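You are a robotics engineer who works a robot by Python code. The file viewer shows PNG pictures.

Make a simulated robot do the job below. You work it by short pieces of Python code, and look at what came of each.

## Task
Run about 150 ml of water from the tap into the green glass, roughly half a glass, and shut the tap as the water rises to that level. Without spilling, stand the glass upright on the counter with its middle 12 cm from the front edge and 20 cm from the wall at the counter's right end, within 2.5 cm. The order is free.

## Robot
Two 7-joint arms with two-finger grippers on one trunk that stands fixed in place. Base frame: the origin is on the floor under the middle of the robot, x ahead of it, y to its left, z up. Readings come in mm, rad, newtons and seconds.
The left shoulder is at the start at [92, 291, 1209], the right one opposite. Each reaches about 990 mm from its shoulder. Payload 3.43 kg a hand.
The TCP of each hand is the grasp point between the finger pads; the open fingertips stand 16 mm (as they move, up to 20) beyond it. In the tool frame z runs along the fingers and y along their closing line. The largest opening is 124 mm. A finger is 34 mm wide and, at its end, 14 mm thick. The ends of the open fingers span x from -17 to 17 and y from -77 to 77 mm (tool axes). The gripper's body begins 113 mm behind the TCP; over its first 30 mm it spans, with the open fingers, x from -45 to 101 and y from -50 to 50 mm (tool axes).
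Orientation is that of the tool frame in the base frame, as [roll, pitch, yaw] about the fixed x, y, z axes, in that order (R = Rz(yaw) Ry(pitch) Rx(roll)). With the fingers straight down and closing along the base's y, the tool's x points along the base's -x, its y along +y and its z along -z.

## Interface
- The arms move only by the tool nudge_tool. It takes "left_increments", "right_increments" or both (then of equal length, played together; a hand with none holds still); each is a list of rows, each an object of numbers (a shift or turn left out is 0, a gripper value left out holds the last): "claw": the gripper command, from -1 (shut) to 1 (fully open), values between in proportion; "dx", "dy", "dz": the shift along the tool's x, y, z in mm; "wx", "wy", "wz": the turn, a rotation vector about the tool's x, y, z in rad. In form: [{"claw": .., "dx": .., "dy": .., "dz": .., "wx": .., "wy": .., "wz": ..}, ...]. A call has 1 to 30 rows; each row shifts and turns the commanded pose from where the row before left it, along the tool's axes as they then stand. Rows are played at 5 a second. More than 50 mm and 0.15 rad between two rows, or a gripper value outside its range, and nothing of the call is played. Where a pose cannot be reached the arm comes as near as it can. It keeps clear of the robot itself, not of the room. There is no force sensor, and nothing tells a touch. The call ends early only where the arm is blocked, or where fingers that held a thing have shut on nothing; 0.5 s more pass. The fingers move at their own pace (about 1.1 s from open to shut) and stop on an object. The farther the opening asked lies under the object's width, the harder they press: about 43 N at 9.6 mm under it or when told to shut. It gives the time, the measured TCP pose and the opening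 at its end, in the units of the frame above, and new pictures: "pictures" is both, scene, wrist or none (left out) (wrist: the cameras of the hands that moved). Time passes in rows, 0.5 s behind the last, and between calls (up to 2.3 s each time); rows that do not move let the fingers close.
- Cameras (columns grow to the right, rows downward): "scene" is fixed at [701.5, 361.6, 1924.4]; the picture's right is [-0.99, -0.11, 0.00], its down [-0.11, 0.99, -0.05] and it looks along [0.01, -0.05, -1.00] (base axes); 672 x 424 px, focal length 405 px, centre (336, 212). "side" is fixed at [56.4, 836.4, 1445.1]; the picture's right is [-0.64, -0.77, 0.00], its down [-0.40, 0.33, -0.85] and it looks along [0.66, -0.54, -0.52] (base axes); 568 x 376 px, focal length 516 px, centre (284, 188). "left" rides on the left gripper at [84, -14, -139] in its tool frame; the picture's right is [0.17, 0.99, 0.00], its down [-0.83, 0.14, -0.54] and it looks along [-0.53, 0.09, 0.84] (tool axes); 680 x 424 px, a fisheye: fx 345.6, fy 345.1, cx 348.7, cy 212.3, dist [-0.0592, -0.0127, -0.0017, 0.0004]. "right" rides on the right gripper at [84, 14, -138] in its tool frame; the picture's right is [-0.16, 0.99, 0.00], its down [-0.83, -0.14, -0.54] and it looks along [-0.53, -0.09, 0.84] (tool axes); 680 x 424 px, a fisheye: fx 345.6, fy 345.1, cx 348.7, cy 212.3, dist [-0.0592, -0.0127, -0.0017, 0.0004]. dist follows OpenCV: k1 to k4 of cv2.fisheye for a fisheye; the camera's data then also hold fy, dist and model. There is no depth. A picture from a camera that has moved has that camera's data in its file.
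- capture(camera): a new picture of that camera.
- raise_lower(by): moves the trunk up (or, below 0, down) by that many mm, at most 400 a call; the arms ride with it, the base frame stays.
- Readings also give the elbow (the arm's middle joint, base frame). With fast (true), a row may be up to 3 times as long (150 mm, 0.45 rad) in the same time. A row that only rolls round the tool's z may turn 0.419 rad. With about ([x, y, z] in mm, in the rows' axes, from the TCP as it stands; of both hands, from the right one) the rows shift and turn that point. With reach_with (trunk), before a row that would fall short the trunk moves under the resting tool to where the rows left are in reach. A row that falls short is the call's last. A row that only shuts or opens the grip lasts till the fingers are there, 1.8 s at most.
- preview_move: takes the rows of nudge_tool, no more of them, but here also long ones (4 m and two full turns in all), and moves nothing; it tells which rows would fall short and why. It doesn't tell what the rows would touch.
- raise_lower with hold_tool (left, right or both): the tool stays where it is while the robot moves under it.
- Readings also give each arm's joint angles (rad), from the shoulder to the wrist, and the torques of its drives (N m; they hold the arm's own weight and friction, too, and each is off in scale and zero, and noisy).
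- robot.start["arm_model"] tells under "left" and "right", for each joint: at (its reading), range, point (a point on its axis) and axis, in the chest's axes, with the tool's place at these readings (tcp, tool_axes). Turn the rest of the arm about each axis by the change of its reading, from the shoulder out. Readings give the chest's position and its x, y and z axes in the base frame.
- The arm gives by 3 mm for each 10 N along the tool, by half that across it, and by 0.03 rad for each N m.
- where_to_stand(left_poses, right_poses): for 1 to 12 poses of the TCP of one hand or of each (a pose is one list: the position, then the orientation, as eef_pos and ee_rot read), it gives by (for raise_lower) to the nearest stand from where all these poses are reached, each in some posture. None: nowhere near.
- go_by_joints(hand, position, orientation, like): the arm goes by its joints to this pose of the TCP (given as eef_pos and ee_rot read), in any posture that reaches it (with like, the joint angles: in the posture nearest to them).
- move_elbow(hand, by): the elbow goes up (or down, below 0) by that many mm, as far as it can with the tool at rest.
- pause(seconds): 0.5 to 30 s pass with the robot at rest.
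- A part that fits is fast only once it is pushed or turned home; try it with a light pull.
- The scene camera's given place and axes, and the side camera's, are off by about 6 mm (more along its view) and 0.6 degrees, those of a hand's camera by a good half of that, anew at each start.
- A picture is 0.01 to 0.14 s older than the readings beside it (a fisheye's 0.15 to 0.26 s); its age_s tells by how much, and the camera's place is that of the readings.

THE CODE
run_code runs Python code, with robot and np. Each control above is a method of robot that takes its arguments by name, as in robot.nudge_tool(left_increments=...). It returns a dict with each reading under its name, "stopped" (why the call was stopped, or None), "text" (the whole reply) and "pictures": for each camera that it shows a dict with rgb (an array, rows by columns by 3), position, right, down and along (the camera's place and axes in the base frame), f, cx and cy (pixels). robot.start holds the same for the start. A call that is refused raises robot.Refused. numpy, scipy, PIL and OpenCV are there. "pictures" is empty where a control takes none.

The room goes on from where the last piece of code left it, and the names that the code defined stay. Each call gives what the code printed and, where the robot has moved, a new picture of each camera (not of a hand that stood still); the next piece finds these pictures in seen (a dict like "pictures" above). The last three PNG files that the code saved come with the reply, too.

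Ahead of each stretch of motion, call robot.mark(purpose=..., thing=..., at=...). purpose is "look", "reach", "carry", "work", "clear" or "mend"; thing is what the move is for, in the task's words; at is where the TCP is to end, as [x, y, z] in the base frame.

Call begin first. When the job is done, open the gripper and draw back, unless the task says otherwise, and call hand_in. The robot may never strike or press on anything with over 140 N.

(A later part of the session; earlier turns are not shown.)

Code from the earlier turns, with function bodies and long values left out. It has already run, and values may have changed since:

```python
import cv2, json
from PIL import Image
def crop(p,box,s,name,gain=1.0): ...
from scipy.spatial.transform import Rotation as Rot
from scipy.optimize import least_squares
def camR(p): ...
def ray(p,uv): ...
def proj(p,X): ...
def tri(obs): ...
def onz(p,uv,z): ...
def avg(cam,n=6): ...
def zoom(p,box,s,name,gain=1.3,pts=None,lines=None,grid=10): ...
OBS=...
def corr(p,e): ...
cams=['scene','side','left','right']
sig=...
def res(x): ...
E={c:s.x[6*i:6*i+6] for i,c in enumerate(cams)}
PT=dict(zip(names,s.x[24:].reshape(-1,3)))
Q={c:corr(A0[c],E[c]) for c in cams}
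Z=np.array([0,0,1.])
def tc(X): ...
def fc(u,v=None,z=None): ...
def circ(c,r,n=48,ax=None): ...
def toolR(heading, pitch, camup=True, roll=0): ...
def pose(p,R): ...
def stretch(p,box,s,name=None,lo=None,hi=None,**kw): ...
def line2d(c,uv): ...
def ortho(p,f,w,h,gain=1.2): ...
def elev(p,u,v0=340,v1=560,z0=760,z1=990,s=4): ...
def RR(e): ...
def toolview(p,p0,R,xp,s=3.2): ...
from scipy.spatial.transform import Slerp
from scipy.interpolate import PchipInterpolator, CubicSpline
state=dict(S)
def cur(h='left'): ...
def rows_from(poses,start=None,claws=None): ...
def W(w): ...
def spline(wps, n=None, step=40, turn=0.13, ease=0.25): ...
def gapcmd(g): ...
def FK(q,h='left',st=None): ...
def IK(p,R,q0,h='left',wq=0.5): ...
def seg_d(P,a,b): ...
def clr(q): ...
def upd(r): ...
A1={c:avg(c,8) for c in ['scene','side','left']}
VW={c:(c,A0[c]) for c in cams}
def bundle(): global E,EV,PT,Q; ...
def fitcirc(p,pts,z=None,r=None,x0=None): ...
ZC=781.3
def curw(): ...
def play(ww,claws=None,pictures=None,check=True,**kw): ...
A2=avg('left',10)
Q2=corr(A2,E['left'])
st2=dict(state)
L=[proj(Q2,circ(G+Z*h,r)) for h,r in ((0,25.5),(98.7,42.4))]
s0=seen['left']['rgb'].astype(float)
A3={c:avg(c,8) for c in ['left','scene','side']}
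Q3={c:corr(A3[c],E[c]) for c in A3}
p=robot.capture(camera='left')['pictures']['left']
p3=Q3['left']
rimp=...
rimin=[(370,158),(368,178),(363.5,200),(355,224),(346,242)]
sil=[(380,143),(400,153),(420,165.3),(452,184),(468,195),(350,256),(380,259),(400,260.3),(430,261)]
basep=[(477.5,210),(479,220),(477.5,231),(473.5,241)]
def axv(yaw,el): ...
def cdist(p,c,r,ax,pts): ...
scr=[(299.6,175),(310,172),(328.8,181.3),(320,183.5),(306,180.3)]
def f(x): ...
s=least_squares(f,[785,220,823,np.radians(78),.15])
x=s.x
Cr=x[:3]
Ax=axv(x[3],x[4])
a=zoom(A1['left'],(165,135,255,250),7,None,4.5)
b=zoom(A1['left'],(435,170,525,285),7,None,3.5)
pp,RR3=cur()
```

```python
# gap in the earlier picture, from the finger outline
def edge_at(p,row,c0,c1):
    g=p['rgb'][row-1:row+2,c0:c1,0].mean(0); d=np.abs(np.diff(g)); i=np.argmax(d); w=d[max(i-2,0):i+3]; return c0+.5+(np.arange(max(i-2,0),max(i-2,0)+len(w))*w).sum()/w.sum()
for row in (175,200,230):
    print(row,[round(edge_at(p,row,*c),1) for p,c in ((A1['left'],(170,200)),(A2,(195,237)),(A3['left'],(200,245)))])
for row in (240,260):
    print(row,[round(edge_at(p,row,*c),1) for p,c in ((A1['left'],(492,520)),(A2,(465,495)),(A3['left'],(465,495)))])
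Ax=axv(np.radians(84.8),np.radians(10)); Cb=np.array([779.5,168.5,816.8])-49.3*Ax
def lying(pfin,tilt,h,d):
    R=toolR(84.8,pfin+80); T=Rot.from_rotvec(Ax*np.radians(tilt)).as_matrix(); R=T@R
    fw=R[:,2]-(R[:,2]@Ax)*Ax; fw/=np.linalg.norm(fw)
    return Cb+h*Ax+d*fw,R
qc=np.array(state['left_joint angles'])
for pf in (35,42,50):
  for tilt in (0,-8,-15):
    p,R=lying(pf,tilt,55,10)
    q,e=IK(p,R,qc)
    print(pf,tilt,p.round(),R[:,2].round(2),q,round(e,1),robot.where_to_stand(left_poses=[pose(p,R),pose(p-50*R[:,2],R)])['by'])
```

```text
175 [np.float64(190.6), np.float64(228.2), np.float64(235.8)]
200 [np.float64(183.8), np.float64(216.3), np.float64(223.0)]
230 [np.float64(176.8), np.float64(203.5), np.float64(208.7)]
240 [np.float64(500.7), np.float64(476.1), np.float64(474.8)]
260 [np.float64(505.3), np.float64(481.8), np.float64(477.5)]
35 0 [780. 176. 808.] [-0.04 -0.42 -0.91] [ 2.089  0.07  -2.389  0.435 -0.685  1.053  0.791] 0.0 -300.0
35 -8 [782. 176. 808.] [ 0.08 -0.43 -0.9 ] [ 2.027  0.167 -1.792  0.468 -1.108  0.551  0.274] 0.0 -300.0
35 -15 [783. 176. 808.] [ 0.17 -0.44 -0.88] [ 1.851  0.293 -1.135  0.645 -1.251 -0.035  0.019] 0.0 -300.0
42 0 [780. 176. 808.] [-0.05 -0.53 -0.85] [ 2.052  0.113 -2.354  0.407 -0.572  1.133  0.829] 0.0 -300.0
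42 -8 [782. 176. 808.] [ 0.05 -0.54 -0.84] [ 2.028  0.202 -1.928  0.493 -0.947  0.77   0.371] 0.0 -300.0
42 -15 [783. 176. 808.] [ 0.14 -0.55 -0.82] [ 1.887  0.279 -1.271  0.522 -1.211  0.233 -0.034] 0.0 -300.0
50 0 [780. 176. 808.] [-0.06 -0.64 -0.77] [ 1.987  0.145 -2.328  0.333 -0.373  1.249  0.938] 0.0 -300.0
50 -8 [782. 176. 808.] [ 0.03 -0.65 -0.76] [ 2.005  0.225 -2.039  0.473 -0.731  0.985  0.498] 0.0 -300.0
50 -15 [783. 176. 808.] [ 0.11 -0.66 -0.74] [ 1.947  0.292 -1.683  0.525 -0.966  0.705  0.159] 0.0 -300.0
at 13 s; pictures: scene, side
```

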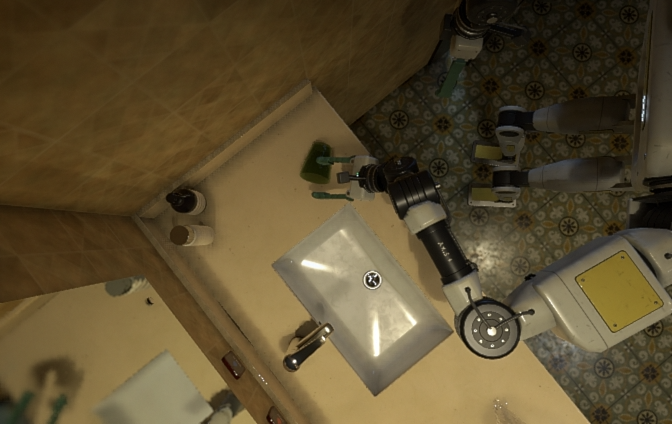

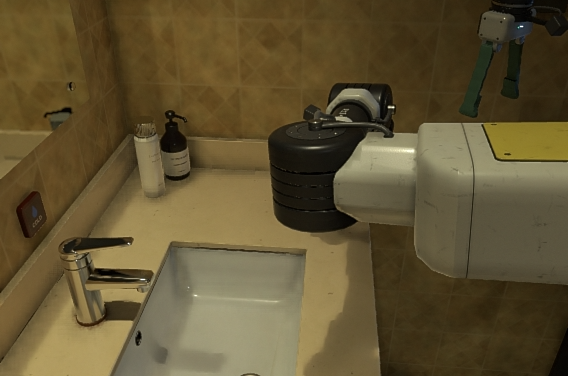

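```python
VW['l2']=('left',A2); VW['l3']=('left',A3['left'])
OBS['splash']['l2']=(449.8,66.3)
Q['l2']=Q2; Q['l3']=Q3['left']
def plan_view(p,z,u0,u1,v0,v1,s,hp=True):
    pp=dict(p)
    if hp:
        g=p['rgb'].mean(2).astype(np.float32); g=g/np.maximum(cv2.medianBlur(g.astype(np.uint8),15),5); g=np.clip((g-.8)/.3,0,1)*255; pp['rgb']=np.dstack([g]*3)
    im=ortho(pp,lambda x,y:fc(np.c_[u1-x/s,v1-y/s,np.full_like(x,z)]),int((u1-u0)*s),int((v1-v0)*s),1.0 if hp else 1.6)
    st=50 if s<3 else 20
    for u in range(u0,u1,st):
        cv2.putText(im,str(u),(int((u1-u)*s)-12,12),0,.4,(255,0,0),1)
        for v in range(v0,v1,st): cv2.circle(im,(int((u1-u)*s),int((v1-v)*s)),1,(255,0,0),-1)
    for v in range(v0,v1,st): cv2.putText(im,str(v),(2,int((v1-v)*s)+4),0,.4,(255,0,0),1)
    return im
ims=[plan_view(Q[v],ZC,0,400,0,350,1.4) for v in ['l1','l2','l3','left','right','scene']]
Image.fromarray(np.vstack([np.hstack(ims[:3]),np.hstack(ims[3:])])).save('a.png')
ims=[]
for n in ['splash','bBR','bFR','overflow','drain']:
    uv=proj(Q['l3'],PT[n])[0]; x0,y0=int(uv[0])-20,int(uv[1])-25; print(n,uv)
    ims.append(zoom(Q['l3'],(x0,y0,x0+40,y0+50),8,None,1.8,pts=[uv]))
Image.fromarray(np.hstack(ims)).save('b.png')
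```

```text
splash [619.056 177.394]
bBR [120.776  98.733]
bFR [264.062 328.87 ]
overflow [ 27.457 228.327]
drain [117.403 358.017]
at 13 s; pictures: a.png, b.png
```

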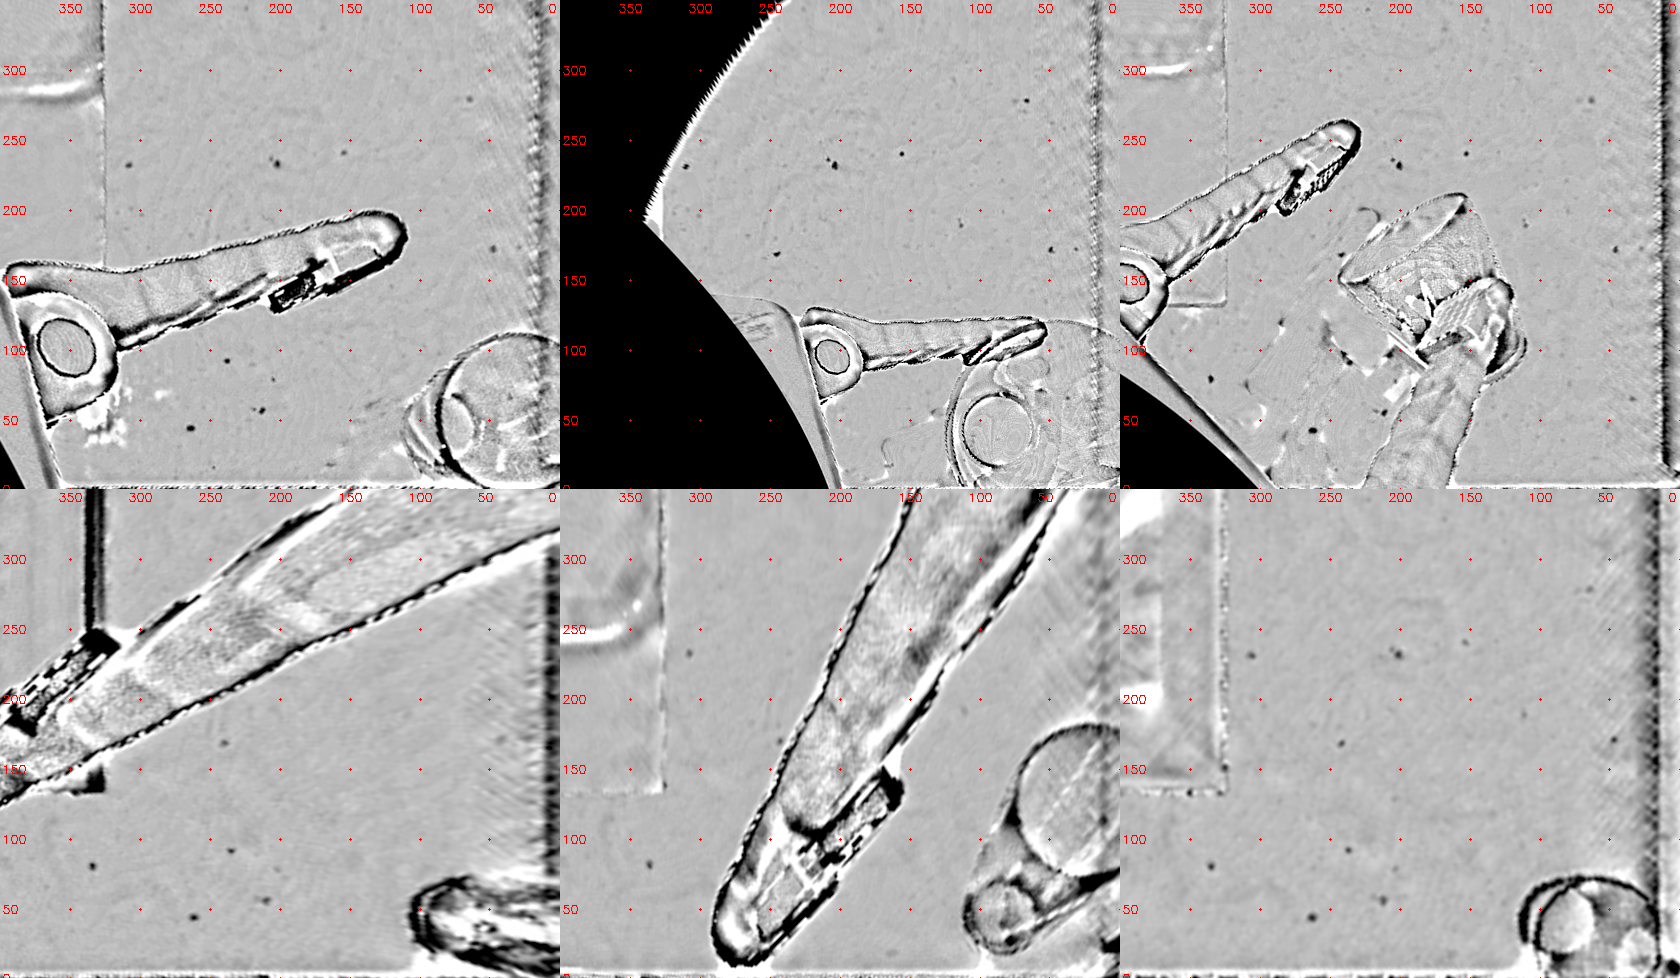

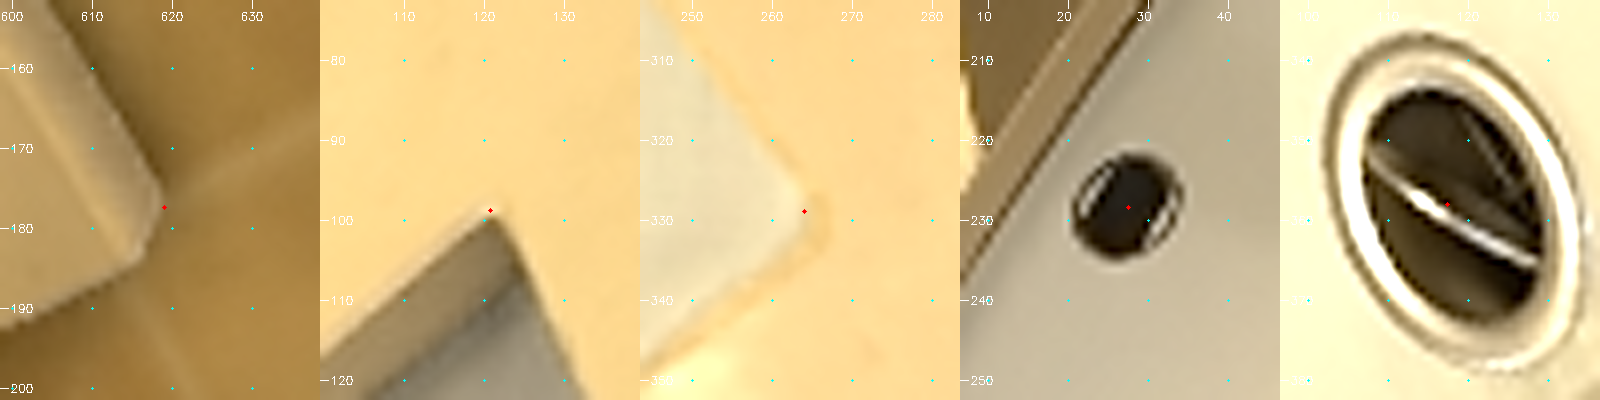

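```python
def dark(p,uv,rad=6,sg=1.2):
    g=p['rgb'].mean(2).astype(np.float32); d=cv2.GaussianBlur(g,(0,0),sg)/np.maximum(cv2.GaussianBlur(g,(0,0),4*sg),1)
    x,y=int(round(uv[0])),int(round(uv[1])); w=d[y-rad:y+rad+1,x-rad:x+rad+1]; j,i=np.unravel_index(w.argmin(),w.shape); x+=i-rad;y+=j-rad
    dx=(d[y,x-1]-d[y,x+1])/(2*(d[y,x-1]+d[y,x+1]-2*d[y,x])); dy=(d[y-1,x]-d[y+1,x])/(2*(d[y-1,x]+d[y+1,x]-2*d[y,x]))
    return (float(x+dx),float(y+dy))
SP={'s1':((202,233),['l1','l2','l3','scene']),'s2':((154,241),['l1','l2','l3']),'s3':((308,232),['l1','l2','right','scene']),
's4':((48,172),['l1','l2','l3','scene']),'s5':((243,169),['l2','l3','left','scene']),'s6':((263,44),['l1','l3','left','scene']),
's7':((334,81),['left','right','scene','side']),'s8':((65,279),['l1','l2','l3'])}
for n,(uv,vs) in SP.items():
    PT[n]=fc(*uv,ZC); OBS[n]={v:dark(Q[v],proj(Q[v],PT[n])[0],4 if v[0]=='l' and v!='left' else 2) for v in vs}
OBS['splash']['l3']=(619.3,177);OBS['bBR']['l3']=(121,98.5);OBS['overflow']['l3']=(27.5,228.3);OBS['drain']['l3']=(117.9,357.8)
for n in list(OBS):
    if n=='rim': continue
flat=['bBR','bBL','speck','bFL']+list(SP)
def bundle(show=True):
    global E,PT,Q,EV
    names=list(OBS); hv=[v for v in VW if VW[v][0] in('left','right')]
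    def unpack(x):
        E={c:x[6*i:6*i+6] for i,c in enumerate(cams)}; EV={v:x[24+6*i:30+6*i] for i,v in enumerate(hv)}
        X=x[24+6*len(hv):].reshape(-1,3)
        Q={v:corr(p,E[c]+EV.get(v,0)) for v,(c,p) in VW.items()}
        return E,EV,dict(zip(names,X)),Q
    def res(x):
        E,EV,D,Q=unpack(x); r=[]
        for c in cams: r+=list(E[c]/sig[c])
        for v in hv: r+=list(EV[v]/[.4,.4,.4,.0015,.0015,.0015])
        for v in VW:
            ns=[n for n in names if v in OBS[n]]
            if ns: r+=list(((proj(Q[v],[D[n] for n in ns])-[OBS[n][v] for n in ns])/0.6).ravel())
        for n in flat: r.append((D[n][2]-D['s1'][2])/0.5)
        return np.array(r)
    x0=np.r_[np.ravel([E[c] for c in cams]),np.zeros(6*len(hv)),np.ravel([PT[n] for n in names])]
    s=least_squares(res,x0,x_scale='jac',loss='soft_l1',f_scale=2); E,EV,PT,Q=unpack(s.x)
    print('cost',s.cost,len(s.fun)-len(x0)); print(E)
    if show:
        for n in names: print(n,tc(PT[n]))
bundle()
p3=Q['l3']; Q3['scene']=corr(A3['scene'],E['scene'])
s=least_squares(f,[785,220,823,np.radians(78),.15]); x=s.x; print(x[:3],np.degrees(x[3:]),x[:3]-49.3*axv(*x[3:]))
pg,Rl=lying(42,0,55,10)
wg=np.r_[tc(pg),84.8,122,0]; wpre=np.r_[tc(pg-45*Rl[:,2]+Z*45),84.8,120,0]
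w0=curw(); mid=(w0+wpre)/2; mid[2]+=15
ww=spline([w0,mid,wpre,wg],n=18)
ww2=spline([wg,wg+[3,0,20,0,-3,0],wg+[40,10,55,-20,-50,0],wg+[70,30,65,-40,-80,0]],n=12)
print(robot.preview_move(left_increments=rows_from([W(w) for w in np.vstack([ww,ww2])]))['text'])
```

```text
cost 54.96302864723981 96
{'scene': array([-1.504,  0.554, -0.347, -0.   , -0.004, -0.002]), 'side': array([-1.033,  1.184,  6.001, -0.   , -0.004,  0.002]), 'left': array([ 1.55 , -0.436, -2.94 , -0.004,  0.001, -0.002]), 'right': array([ 0.069, -2.657,  5.94 ,  0.004, -0.001,  0.001])}
bFR [325.207 135.795 778.642]
bBR [326.066 418.539 781.277]
bBL [788.787 418.82  781.439]
drain [556.615 223.167 636.92 ]
overflow [551.064 419.399 737.247]
rim [ 85.2    43.366 878.243]
splash [ -0.396  19.89  862.863]
speck [455.587  83.601 781.408]
tip [548.285 396.173 951.496]
bFL [789.333 135.09  781.414]
s1 [201.703 232.281 781.412]
s2 [154.183 240.403 781.46 ]
s3 [305.946 232.364 780.897]
s4 [ 48.487 171.779 781.398]
s5 [242.982 168.809 781.828]
s6 [262.868  44.531 781.5  ]
s7 [335.175  81.581 781.348]
s8 [ 65.247 278.221 781.363]
[784.714 217.283 825.657] [84.361 11.533] [779.967 169.212 815.8  ]
every row is in reach
at 13 s; pictures: scene, side
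```

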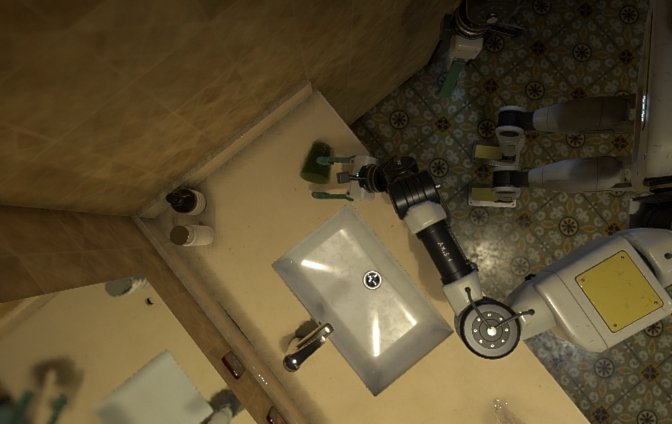

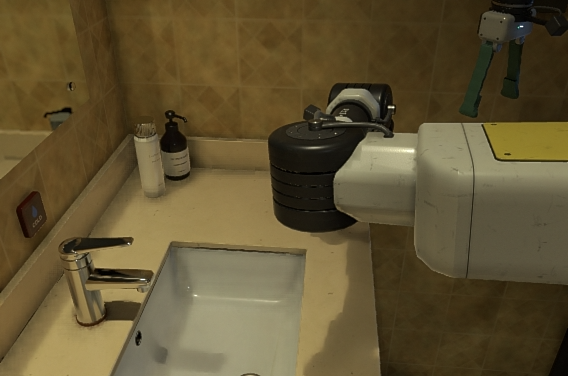

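```python
ZC=781.4; HG=97.5
Ax=axv(np.radians(84.5),np.radians(10)); Cb=np.array([779.9,169.2,816.3])-49.3*Ax
pg,Rl=lying(42,0,55,10)
robot.mark(purpose='mend',thing='green glass',at=[float(a) for a in pg])
wg=np.r_[tc(pg),84.6,122,0]; wpre=np.r_[tc(pg-45*Rl[:,2]+Z*40),84.6,121,0]
w0=curw(); m1=w0+(wpre-w0)*.12; m1[2]=918; m2=w0+(wpre-w0)*.7; m2[2]=920
ww=spline([w0,m1,m2,wpre],turn=.14); print(ww.round())
r=play(ww,[gapcmd(g) for g in np.interp(np.arange(len(ww)),[0,6],[80,124])])
A4=avg('left',8); Q4=corr(A4,E['left'])
L=[proj(Q4,circ(Cb+Ax*h,r,ax=Ax)) for h,r in ((1,26),(98,42.6))]
zoom(Q4,(200,60,500,330),4,'a.png',2.5,lines=L,grid=20)
```

```text
[[242. 157. 904.   0.  44.   0.]
 [241. 158. 913.   4.  48.   0.]
 [238. 158. 918.  10.  53.   0.]
 [236. 158. 919.  16.  58.   0.]
 [233. 158. 919.  22.  63.   0.]
 [231. 158. 919.  27.  68.   0.]
 [229. 158. 920.  33.  74.   0.]
 [226. 158. 920.  39.  79.   0.]
 [224. 158. 920.  44.  84.   0.]
 [221. 158. 920.  50.  89.   0.]
 [219. 159. 920.  56.  95.   0.]
 [216. 159. 919.  62. 100.   0.]
 [214. 159. 915.  67. 105.   0.]
 [212. 159. 907.  73. 110.   0.]
 [209. 159. 897.  79. 116.   0.]
 [208. 159. 889.  83. 119.   0.]
 [207. 159. 886.  85. 121.   0.]]
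preview: left hand would fall short: row 12, 13 (row 12: joint 3 at its end (1 is at the shoulder); short by 3.0 mm and 0.105 rad; another posture of the arm reaches the last pose; with reach_with the robot looks for a place from which the rows are in reach)
Traceback (most recent call last):
  File "code28", line 9, in <module>
    r=play(ww,[gapcmd(g) for g in np.interp(np.arange(len(ww)),[0,6],[80,124])])
  File "code19", line 9, in play
    if 'row ' in t and 'short' in t and 'no row' not in t: raise RuntimeError(t)
                                                           ^^^^^^^^^^^^^^^^^^^^^
RuntimeError: left hand would fall short: row 12, 13 (row 12: joint 3 at its end (1 is at the shoulder); short by 3.0 mm and 0.105 rad; another posture of the arm reaches the last pose; with reach_with the robot looks for a place from which the rows are in reach)
at 13 s; pictures: scene, side
```

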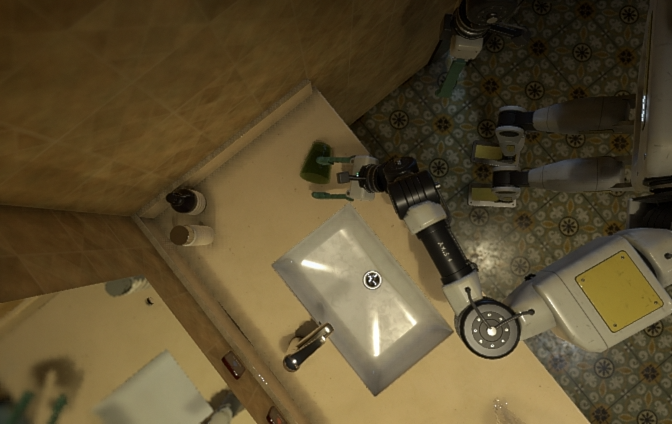

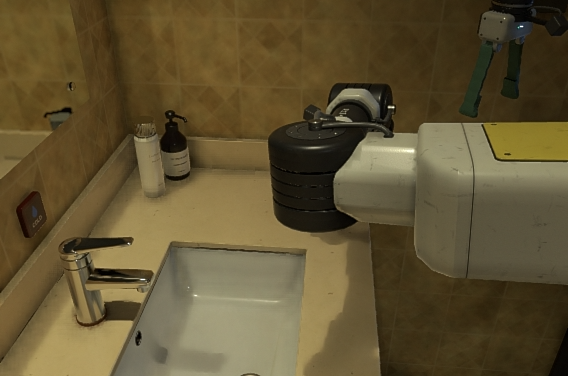

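```python
def toW(p,R,ref):
    # (u,v,z,heading,pitch,roll) of a pose
    z=R[:,2]; hd=np.degrees(np.arctan2(z[1],z[0])); pt=np.degrees(-np.arcsin(z[2]))
    M=toolR(hd,pt).T@R; return np.r_[tc(p),hd,pt,np.degrees(np.arctan2(M[1,0],M[0,0]))]
def slerp_path(ps,Rs,ts,n):
    v=np.ones(n); v[[0,-1]]=.35; v[[1,-2]]=.7; s=np.minimum(np.cumsum(v)/v.sum(),1)
    f=PchipInterpolator(ts,np.array(ps)); sl=Slerp([0,1],Rot.from_matrix(Rs))
    return np.array([toW(f(t),sl(t).as_matrix(),None) for t in s])
p0,R0=cur(); ppre,Rpre=W(wpre)
down=spline([wpre,wg],n=3)
c={}
c['slerp']=slerp_path([p0,p0+[0,0,14],(p0+2*ppre)/3+[0,0,22],ppre],[R0,Rpre],[0,.1,.7,1],17)
for nm,(hm,pm,zz) in dict(yawfirst=(68,82,912),pitchfirst=(40,98,912),lin=(42,82,912)).items():
    m1=w0+(wpre-w0)*.1; m1[2]=912; m2=w0+(wpre-w0)*.6; m2[2:5]=zz,hm,pm
    c[nm]=spline([w0,m1,m2,wpre],turn=.14)
for nm,ww in c.items():
    print(nm,len(ww),robot.preview_move(left_increments=rows_from([W(w) for w in np.vstack([ww,down])]))['text'][:160])
```

```text
slerp 17 every row is in reach
yawfirst 18 every row is in reach
pitchfirst 18 every row is in reach
lin 17 every row is in reach
at 13 s; pictures: scene, side
```

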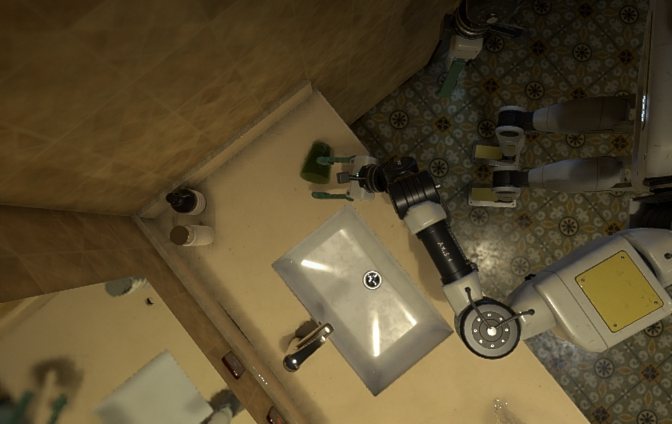

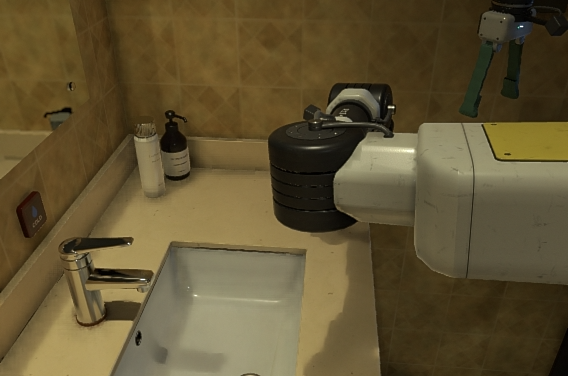

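```python
ww=c['lin']
r=play(ww,[gapcmd(g) for g in np.interp(np.arange(len(ww)),[0,6],[80,124])])
A4=avg('left',8); Q4=corr(A4,E['left'])
L=[proj(Q4,circ(Cb+Ax*h,r,ax=Ax)) for h,r in ((1,26),(98,42.6))]
zoom(Q4,(200,60,500,330),4,'a.png',2.5,lines=L,grid=20)
```

```text
preview: left hand would fall short: row 11, 12, 13 (row 11: joint 3 at its end (1 is at the shoulder); short by 3.0 mm and 0.07 rad; another posture of the arm reaches the last pose; with reach_with the robot looks for a place from which the rows are in reach)
Traceback (most recent call last):
  File "code30", line 3, in <module>
    r=play(ww,[gapcmd(g) for g in np.interp(np.arange(len(ww)),[0,6],[80,124])])
  File "code19", line 9, in play
    if 'row ' in t and 'short' in t and 'no row' not in t: raise RuntimeError(t)
                                                           ^^^^^^^^^^^^^^^^^^^^^
RuntimeError: left hand would fall short: row 11, 12, 13 (row 11: joint 3 at its end (1 is at the shoulder); short by 3.0 mm and 0.07 rad; another posture of the arm reaches the last pose; with reach_with the robot looks for a place from which the rows are in reach)
at 13 s; pictures: scene, side
```

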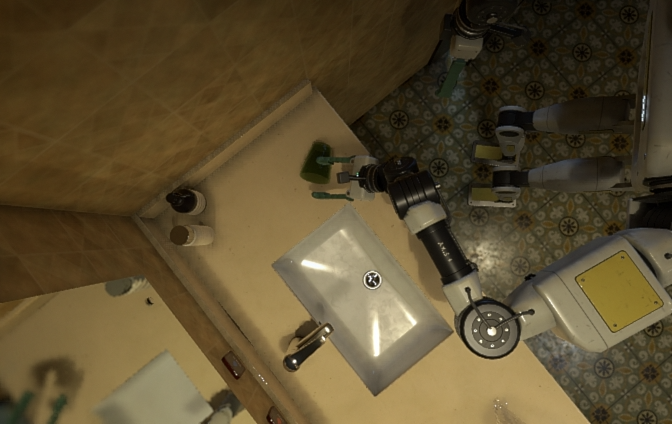

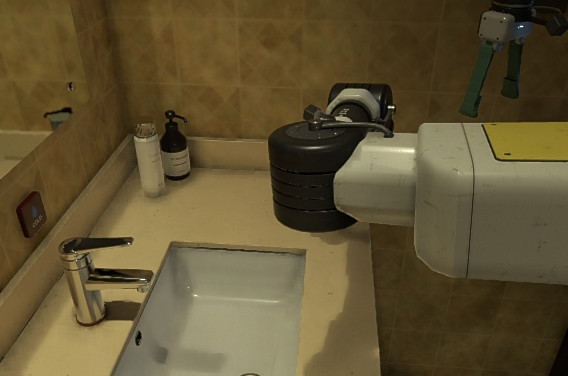

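```python
for nm,ww in c.items():
  for k in (0,1):
    w2=np.vstack([ww,down[:k]])
    cl=[gapcmd(g) for g in np.interp(np.arange(len(w2)),[0,6],[80,124])]
    print(nm,k,len(w2),robot.preview_move(left_increments=rows_from([W(w) for w in w2],claws=cl))['text'][:160])
for nm in ['yawfirst','pitchfirst']:
    q=np.array(state['left_joint angles']); print(nm)
    for w in np.vstack([c[nm],down]):
        q,e=IK(*W(w),q); print('  ',w.round(),q.round(2),round(e,1))
```

```text
slerp 0 17 every row is in reach
slerp 1 18 every row is in reach
yawfirst 0 18 every row is in reach
yawfirst 1 19 every row is in reach
pitchfirst 0 18 left hand would fall short: row 10, 11, 12, 13 (row 10: joint 3 at its end (1 is at the shoulder); short by 2.0 mm and 0.105 rad; another posture of the arm rea
pitchfirst 1 19 left hand would fall short: row 10, 11, 12, 13 (row 10: joint 3 at its end (1 is at the shoulder); short by 2.0 mm and 0.105 rad; another posture of the arm rea
lin 0 17 left hand would fall short: row 11, 12, 13 (row 11: joint 3 at its end (1 is at the shoulder); short by 3.0 mm and 0.07 rad; another posture of the arm reaches 
lin 1 18 left hand would fall short: row 11, 12, 13 (row 11: joint 3 at its end (1 is at the shoulder); short by 3.0 mm and 0.07 rad; another posture of the arm reaches 
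yawfirst
   [242. 157. 903.   0.  44.   0.] [ 2.03  0.62 -1.6   1.73 -1.01 -0.8  -0.69] 0.0
   [241. 158. 910.   4.  48.   0.] [ 2.06  0.56 -1.58  1.66 -1.17 -0.74 -0.55] 0.0
   [238. 158. 912.  10.  52.   0.] [ 2.09  0.48 -1.56  1.56 -1.31 -0.67 -0.4 ] 0.0
   [236. 158. 912.  17.  56.   0.] [ 2.1   0.4  -1.55  1.44 -1.41 -0.61 -0.29] 0.0
   [234. 158. 912.  24.  59.   0.] [ 2.16  0.33 -1.63  1.33 -1.44 -0.5  -0.17] 0.0
   [233. 158. 912.  31.  62.   0.] [ 2.22  0.26 -1.73  1.22 -1.44 -0.37 -0.07] 0.0
   [231. 158. 912.  38.  65.   0.] [ 2.25  0.19 -1.8   1.1  -1.44 -0.24  0.01] 0.0
   [229. 158. 912.  46.  68.   0.] [ 2.28  0.12 -1.87  0.97 -1.44 -0.12  0.07] 0.0
   [227. 158. 912.  53.  71.   0.] [ 2.29  0.06 -1.94  0.82 -1.44  0.02  0.11] 0.0
   [225. 158. 912.  59.  75.   0.] [ 2.28 -0.01 -2.03  0.65 -1.44  0.18  0.12] 0.0
   [223. 158. 912.  65.  79.   0.] [ 2.27 -0.1  -2.18  0.44 -1.43  0.43  0.11] 0.0
   [220. 159. 912.  70.  85.   0.] [ 2.28 -0.13 -2.46  0.41 -1.31  0.79  0.25] 0.0
   [217. 159. 908.  74.  92.   0.] [ 2.27 -0.1  -2.54  0.4  -1.2   0.97  0.36] 0.0
   [214. 159. 904.  78.  99.   0.] [ 2.25 -0.06 -2.53  0.37 -1.13  1.07  0.43] 0.0
   [212. 159. 898.  81. 106.   0.] [ 2.22 -0.02 -2.48  0.34 -1.07  1.13  0.47] 0.0
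   [209. 159. 892.  83. 113.   0.] [ 2.18  0.03 -2.42  0.31 -1.01  1.19  0.5 ] 0.0
   [208. 159. 888.  84. 118.   0.] [ 2.15  0.06 -2.38  0.29 -0.96  1.23  0.53] 0.0
   [207. 159. 886.  85. 121.   0.] [ 2.14  0.07 -2.36  0.28 -0.93  1.26  0.54] 0.0
   [202. 153. 860.  85. 121.   0.] [ 2.09  0.06 -2.35  0.26 -0.86  1.24  0.58] 0.0
   [197. 147. 833.  85. 122.   0.] [ 2.04  0.05 -2.36  0.24 -0.78  1.23  0.64] 0.0
   [191. 141. 807.  85. 122.   0.] [ 2.    0.04 -2.38  0.22 -0.66  1.23  0.74] 0.0
pitchfirst
   [242. 157. 903.   0.  44.   0.] [ 2.03  0.63 -1.6   1.73 -1.01 -0.8  -0.68] 0.0
   [241. 158. 910.   4.  47.   0.] [ 2.06  0.56 -1.58  1.67 -1.17 -0.75 -0.54] 0.0
   [238. 158. 912.   9.  53.   0.] [ 2.09  0.48 -1.55  1.55 -1.31 -0.66 -0.43] 0.0
   [236. 158. 912.  14.  59.   0.] [ 2.11  0.42 -1.53  1.42 -1.39 -0.55 -0.39] 0.0
   [234. 158. 912.  18.  65.   0.] [ 2.14  0.35 -1.54  1.26 -1.44 -0.42 -0.39] 0.0
   [231. 158. 912.  21.  72.   0.] [ 2.19  0.29 -1.62  1.09 -1.44 -0.23 -0.4 ] 0.0
   [229. 158. 912.  25.  78.   0.] [ 2.23  0.2  -1.72  0.89 -1.44 -0.03 -0.44] 0.0
   [227. 158. 912.  29.  85.   0.] [ 2.26  0.07 -1.9   0.61 -1.44  0.25 -0.52] 0.0
   [224. 158. 912.  33.  91.   0.] [ 2.3  -0.08 -2.49  0.47 -1.23  0.9  -0.36] 0.0
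   [222. 158. 912.  38.  96.   0.] [ 2.31 -0.05 -2.54  0.51 -1.14  1.01 -0.22] 12.2
   [220. 159. 912.  44. 101.   0.] [ 2.31 -0.02 -2.54  0.52 -1.09  1.08 -0.09] 20.9
   [217. 159. 909.  50. 106.   0.] [ 2.3   0.01 -2.54  0.53 -1.01  1.14  0.06] 24.8
   [215. 159. 906.  57. 109.   0.] [ 2.29  0.04 -2.54  0.52 -0.92  1.2   0.22] 24.0
   [213. 159. 902.  63. 113.   0.] [ 2.26  0.06 -2.54  0.49 -0.82  1.25  0.39] 18.8
   [211. 159. 897.  70. 116.   0.] [ 2.23  0.08 -2.54  0.45 -0.7   1.3   0.58] 9.6
   [209. 159. 891.  77. 119.   0.] [ 2.18  0.08 -2.51  0.37 -0.67  1.33  0.69] 0.0
   [207. 159. 887.  82. 120.   0.] [ 2.19  0.12 -2.39  0.42 -0.78  1.23  0.66] 0.0
   [207. 159. 886.  85. 121.   0.] [ 2.19  0.14 -2.32  0.45 -0.83  1.17  0.65] 0.0
   [202. 153. 860.  85. 121.   0.] [ 2.13  0.13 -2.32  0.41 -0.78  1.16  0.67] 0.0
   [197. 147. 833.  85. 122.   0.] [ 2.08  0.1  -2.33  0.37 -0.72  1.16  0.71] 0.0
   [191. 141. 807.  85. 122.   0.] [ 2.02  0.08 -2.36  0.31 -0.62  1.18  0.77] 0.0
at 13 s; pictures: scene, side
```

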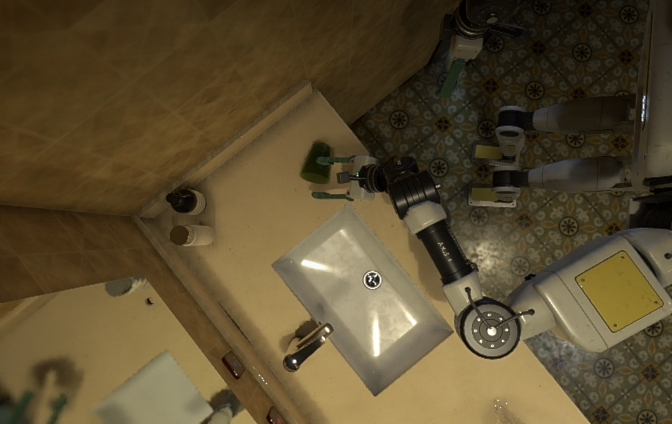

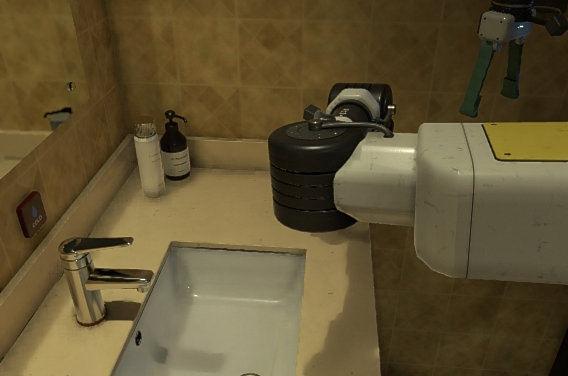

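```python
ww=c['yawfirst']
r=play(ww,[gapcmd(g) for g in np.interp(np.arange(len(ww)),[0,6],[80,124])])
A4=avg('left',8); Q4=corr(A4,E['left'])
L=[proj(Q4,circ(Cb+Ax*h,r,ax=Ax)) for h,r in ((1,26),(98,42.6))]
zoom(Q4,(200,60,500,330),4,'a.png',2.5,lines=L,grid=20)
```

```text
preview: every row is in reach
t 17.9 stopped None TCP [783.5 199.9 885.5] uvz [205.9 159.4 885.5] hd -95.3 pitch 59.1 ytilt 0.1 gap 124.2
  q [2.155, 0.099, -2.34, 0.342, -0.888, 1.222, 0.579] tau [26.52, 0.23, 1.89, -7.24, 0.53, 0.64, -0.07] elbow [477.1, 306.7, 1192.6] chest [75.5, 0.6, 1220.0]
at 18 s; pictures: scene, left, side, a.png
```

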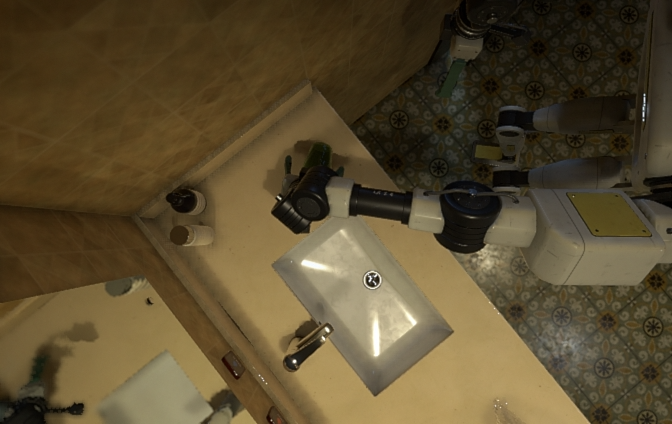

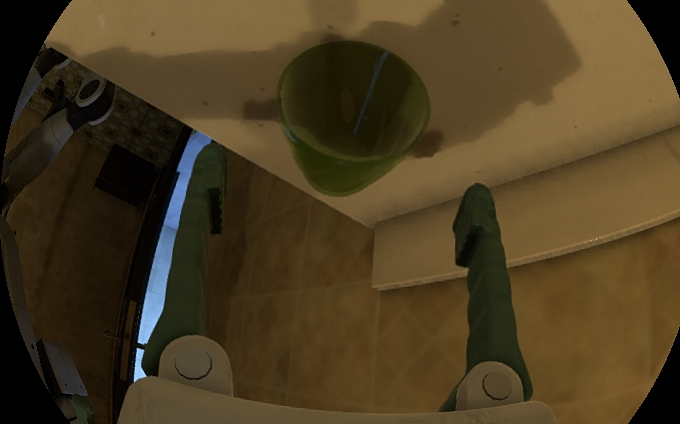

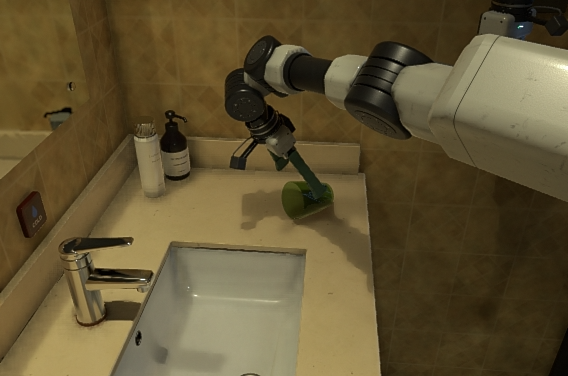

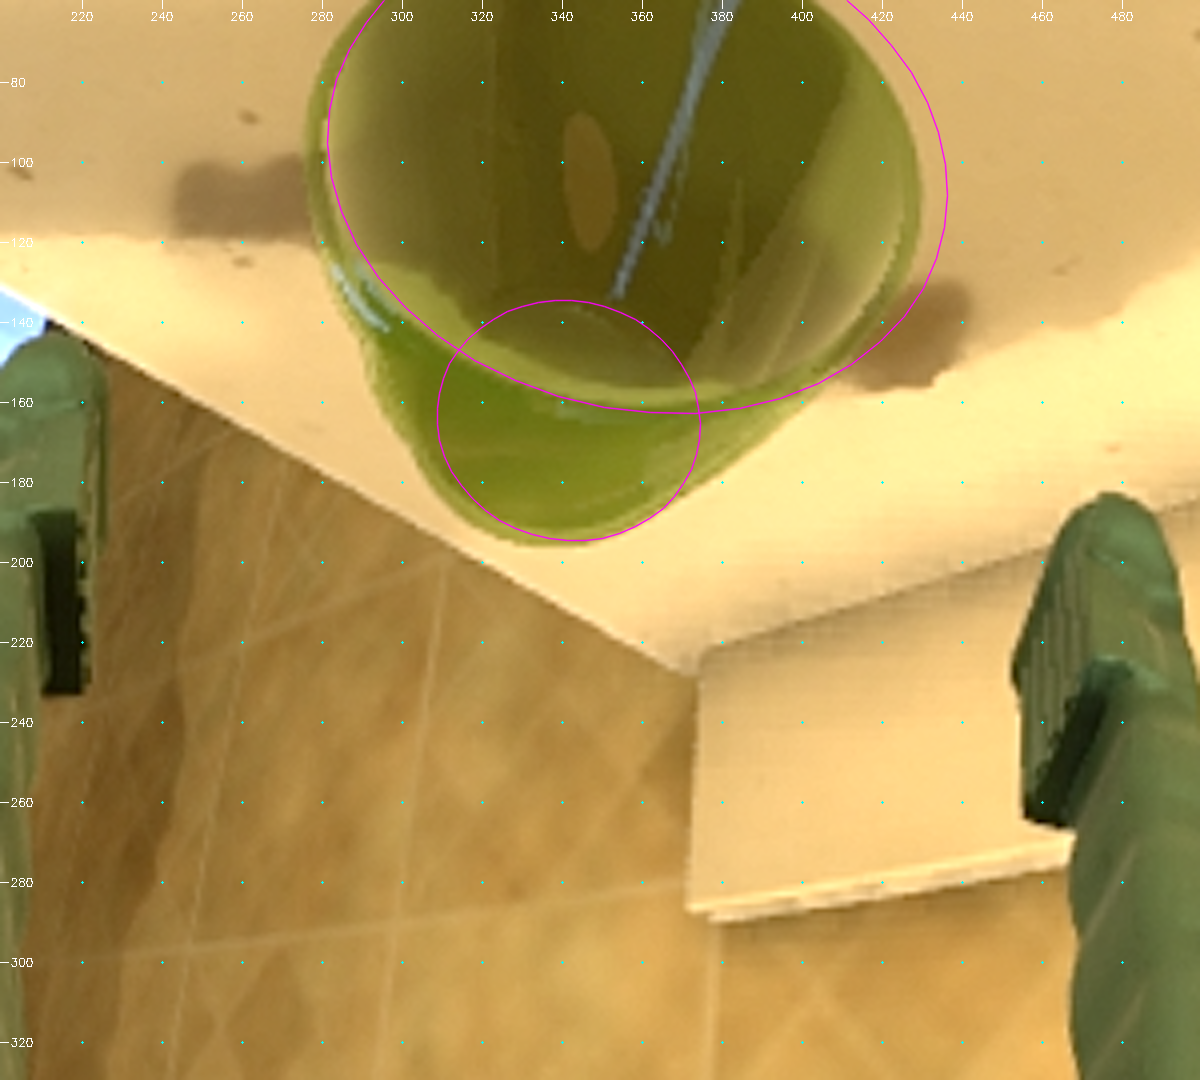

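```python
def refine_circle(p,c,r,ax,rng_=9,n=72,ch=None,sign=1):
    uv=proj(p,circ(c,r,n,ax))[:-1]; m=uv.mean(0); im=p['rgb'].astype(np.float32)
    g=np.log(im[...,0]+im[...,2]+6) if ch is None else ch(im)
    out=[]
    for i in range(n):
        t=uv[(i+1)%n]-uv[i-1]; nn=np.array([t[1],-t[0]]); nn/=np.linalg.norm(nn)
        if nn@(uv[i]-m)<0: nn=-nn
        s=np.arange(-rng_,rng_+.01,.25); P_=(uv[i]+s[:,None]*nn).astype(np.float32)
        v=cv2.remap(g,P_[None,:,0],P_[None,:,1],cv2.INTER_CUBIC)[0]; d=sign*(v[8:]-v[:-8]); j=d.argmax()
        if d[j]>.08: out.append(P_[j+4])
    return np.array(out)
pts=refine_circle(Q4,Cb+Ax*98+[-3,0,0],42.5,Ax,5)
s=least_squares(lambda x:cdist(Q4,x,42.4,Ax,pts),Cb+Ax*98,loss='cauchy',f_scale=.5); print(s.x,Cb+Ax*98,len(pts),np.median(np.abs(s.fun)))
dx=s.x[0]-(Cb+Ax*98)[0]
Ax=axv(np.radians(85.2),np.radians(10)); Cb=np.array([779.9+dx*.8,169.2,816.3])-49.3*Ax
pg,Rl=lying(42,0,55,10); print(pg)
robot.mark(purpose='mend',thing='green glass',at=[float(a) for a in pg])
wg=np.r_[tc(pg),85.2,122,0]; w0=np.r_[tc(cur()[0]),84.7,120.9,0]
ww=spline([w0,wg],n=6)
ww=np.vstack([ww,ww[-1],ww[-1],ww[-1]]); cl=[gapcmd(g) for g in(124,124,124,118,112,106,96,86,76)]
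r=play(ww,cl)
A5=avg('left',8); Q5=corr(A5,E['left']); st5=dict(state)
L=[proj(Q5,circ(Cb+Ax*h,r,ax=Ax)) for h,r in ((3,24),(98,42.5))]
zoom(Q5,(220,55,490,335),4,'a.png',3,lines=L,grid=20)
zoom(avg('side',4),(230,140,370,240),8,'b.png',1.6,grid=0)
```

```text
[781.208 215.19  825.366] [784.497 216.939 824.757] 67 0.26831789717907756
[777.835 176.528 807.442]
preview: every row is in reach
t 20.9 stopped None TCP [778.1 176.4 807. ] uvz [193.2 138.9 807. ] hd -95.2 pitch 57.7 ytilt -0.2 gap 82.2
  q [2.011, 0.068, -2.323, 0.278, -0.714, 1.176, 0.693] tau [25.42, -0.63, 1.57, -6.71, 0.97, 0.88, 0.03] elbow [470.5, 293.0, 1140.4] chest [75.6, 0.8, 1219.9]
at 21 s; pictures: scene, left, side, a.png, b.png
```

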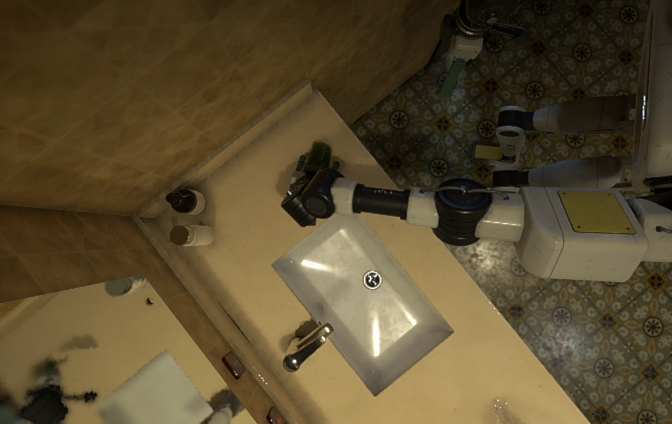

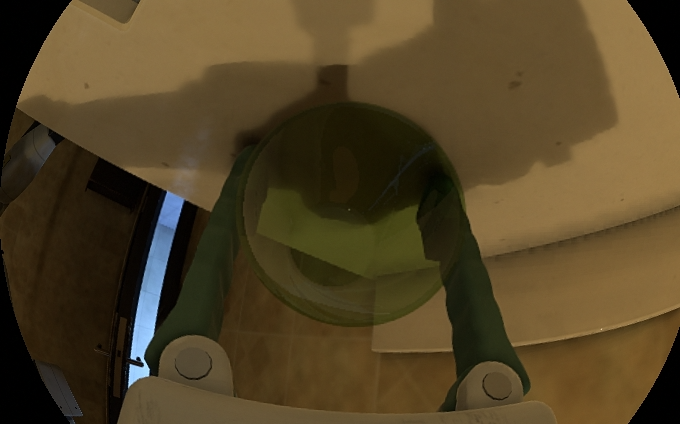

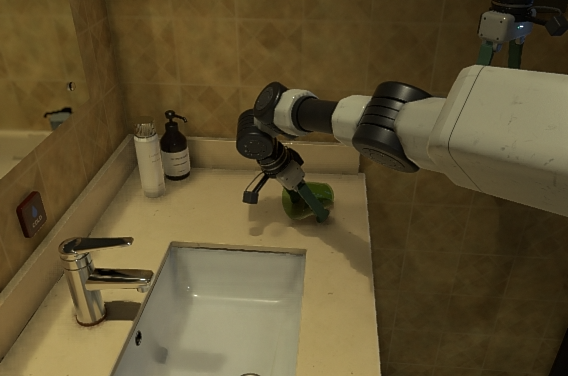

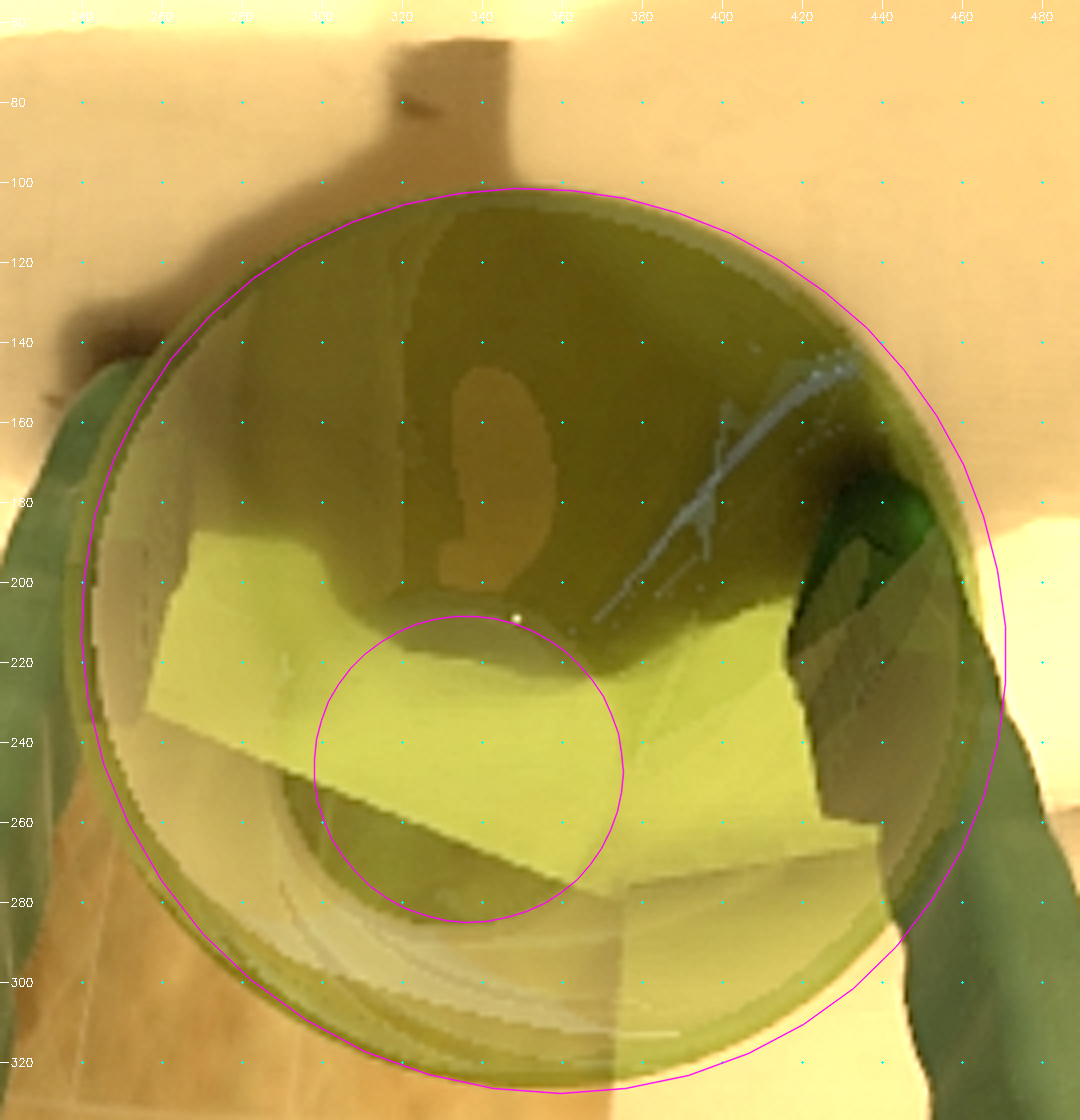

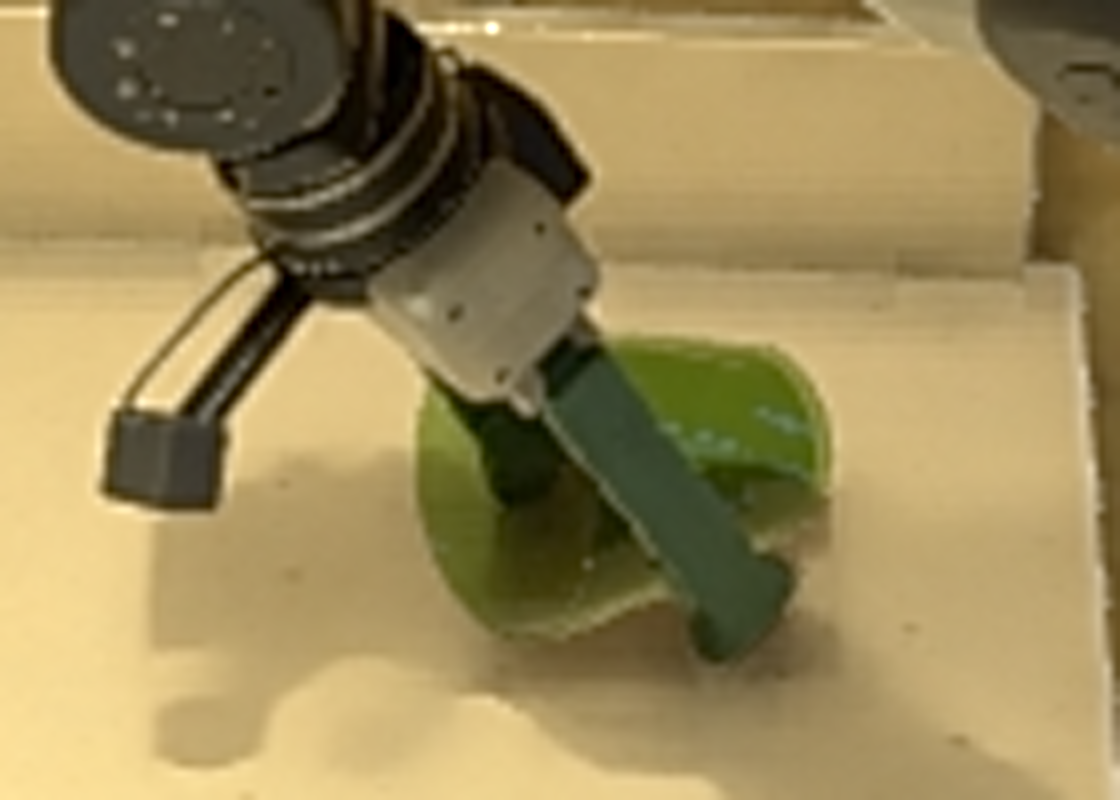

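```python
robot.mark(purpose='mend',thing='green glass',at=[float(a) for a in fc(215,140,850)])
wa=wg+[1,0,14,0,-5,0]
rest=spline([wa,wg+[8,2,36,0,-35,0],np.r_[225,140,850,70,42,0]],n=14)
print(robot.preview_move(left_increments=rows_from([W(w) for w in np.vstack([[wa],rest])]))['text'])
r=play(spline([wg,wa],n=4),pictures='wrist')
pa=r['pictures']['left']
pb=robot.capture(camera='left')['pictures']['left']
Image.fromarray(np.hstack([zoom(p,(220,75,490,345),2.3,None,3,grid=20) for p in (A5,pa,pb)])).save('a.png')
```

```text
left hand would fall short: row 7, 8, 9, 11, 12, 13, 14 (row 7: joint 3 at its end (1 is at the shoulder); short by 2.0 mm and 0.052 rad; another posture of the arm reaches the last pose; with reach_with the robot looks for a place from which the rows are in reach)
preview: every row is in reach
t 22.2 stopped None TCP [777.7 177.3 822.2] uvz [194.1 139.3 822.2] hd -94.9 pitch 63.2 ytilt -0.1 gap 82.2
  q [2.068, 0.049, -2.293, 0.325, -0.888, 1.07, 0.595] tau [26.79, -0.82, 1.51, -7.12, 1.02, 1.05, 0.04] elbow [472.6, 284.2, 1158.7] chest [75.7, 0.8, 1219.9]
at 22 s; pictures: scene, left, side, a.png
```

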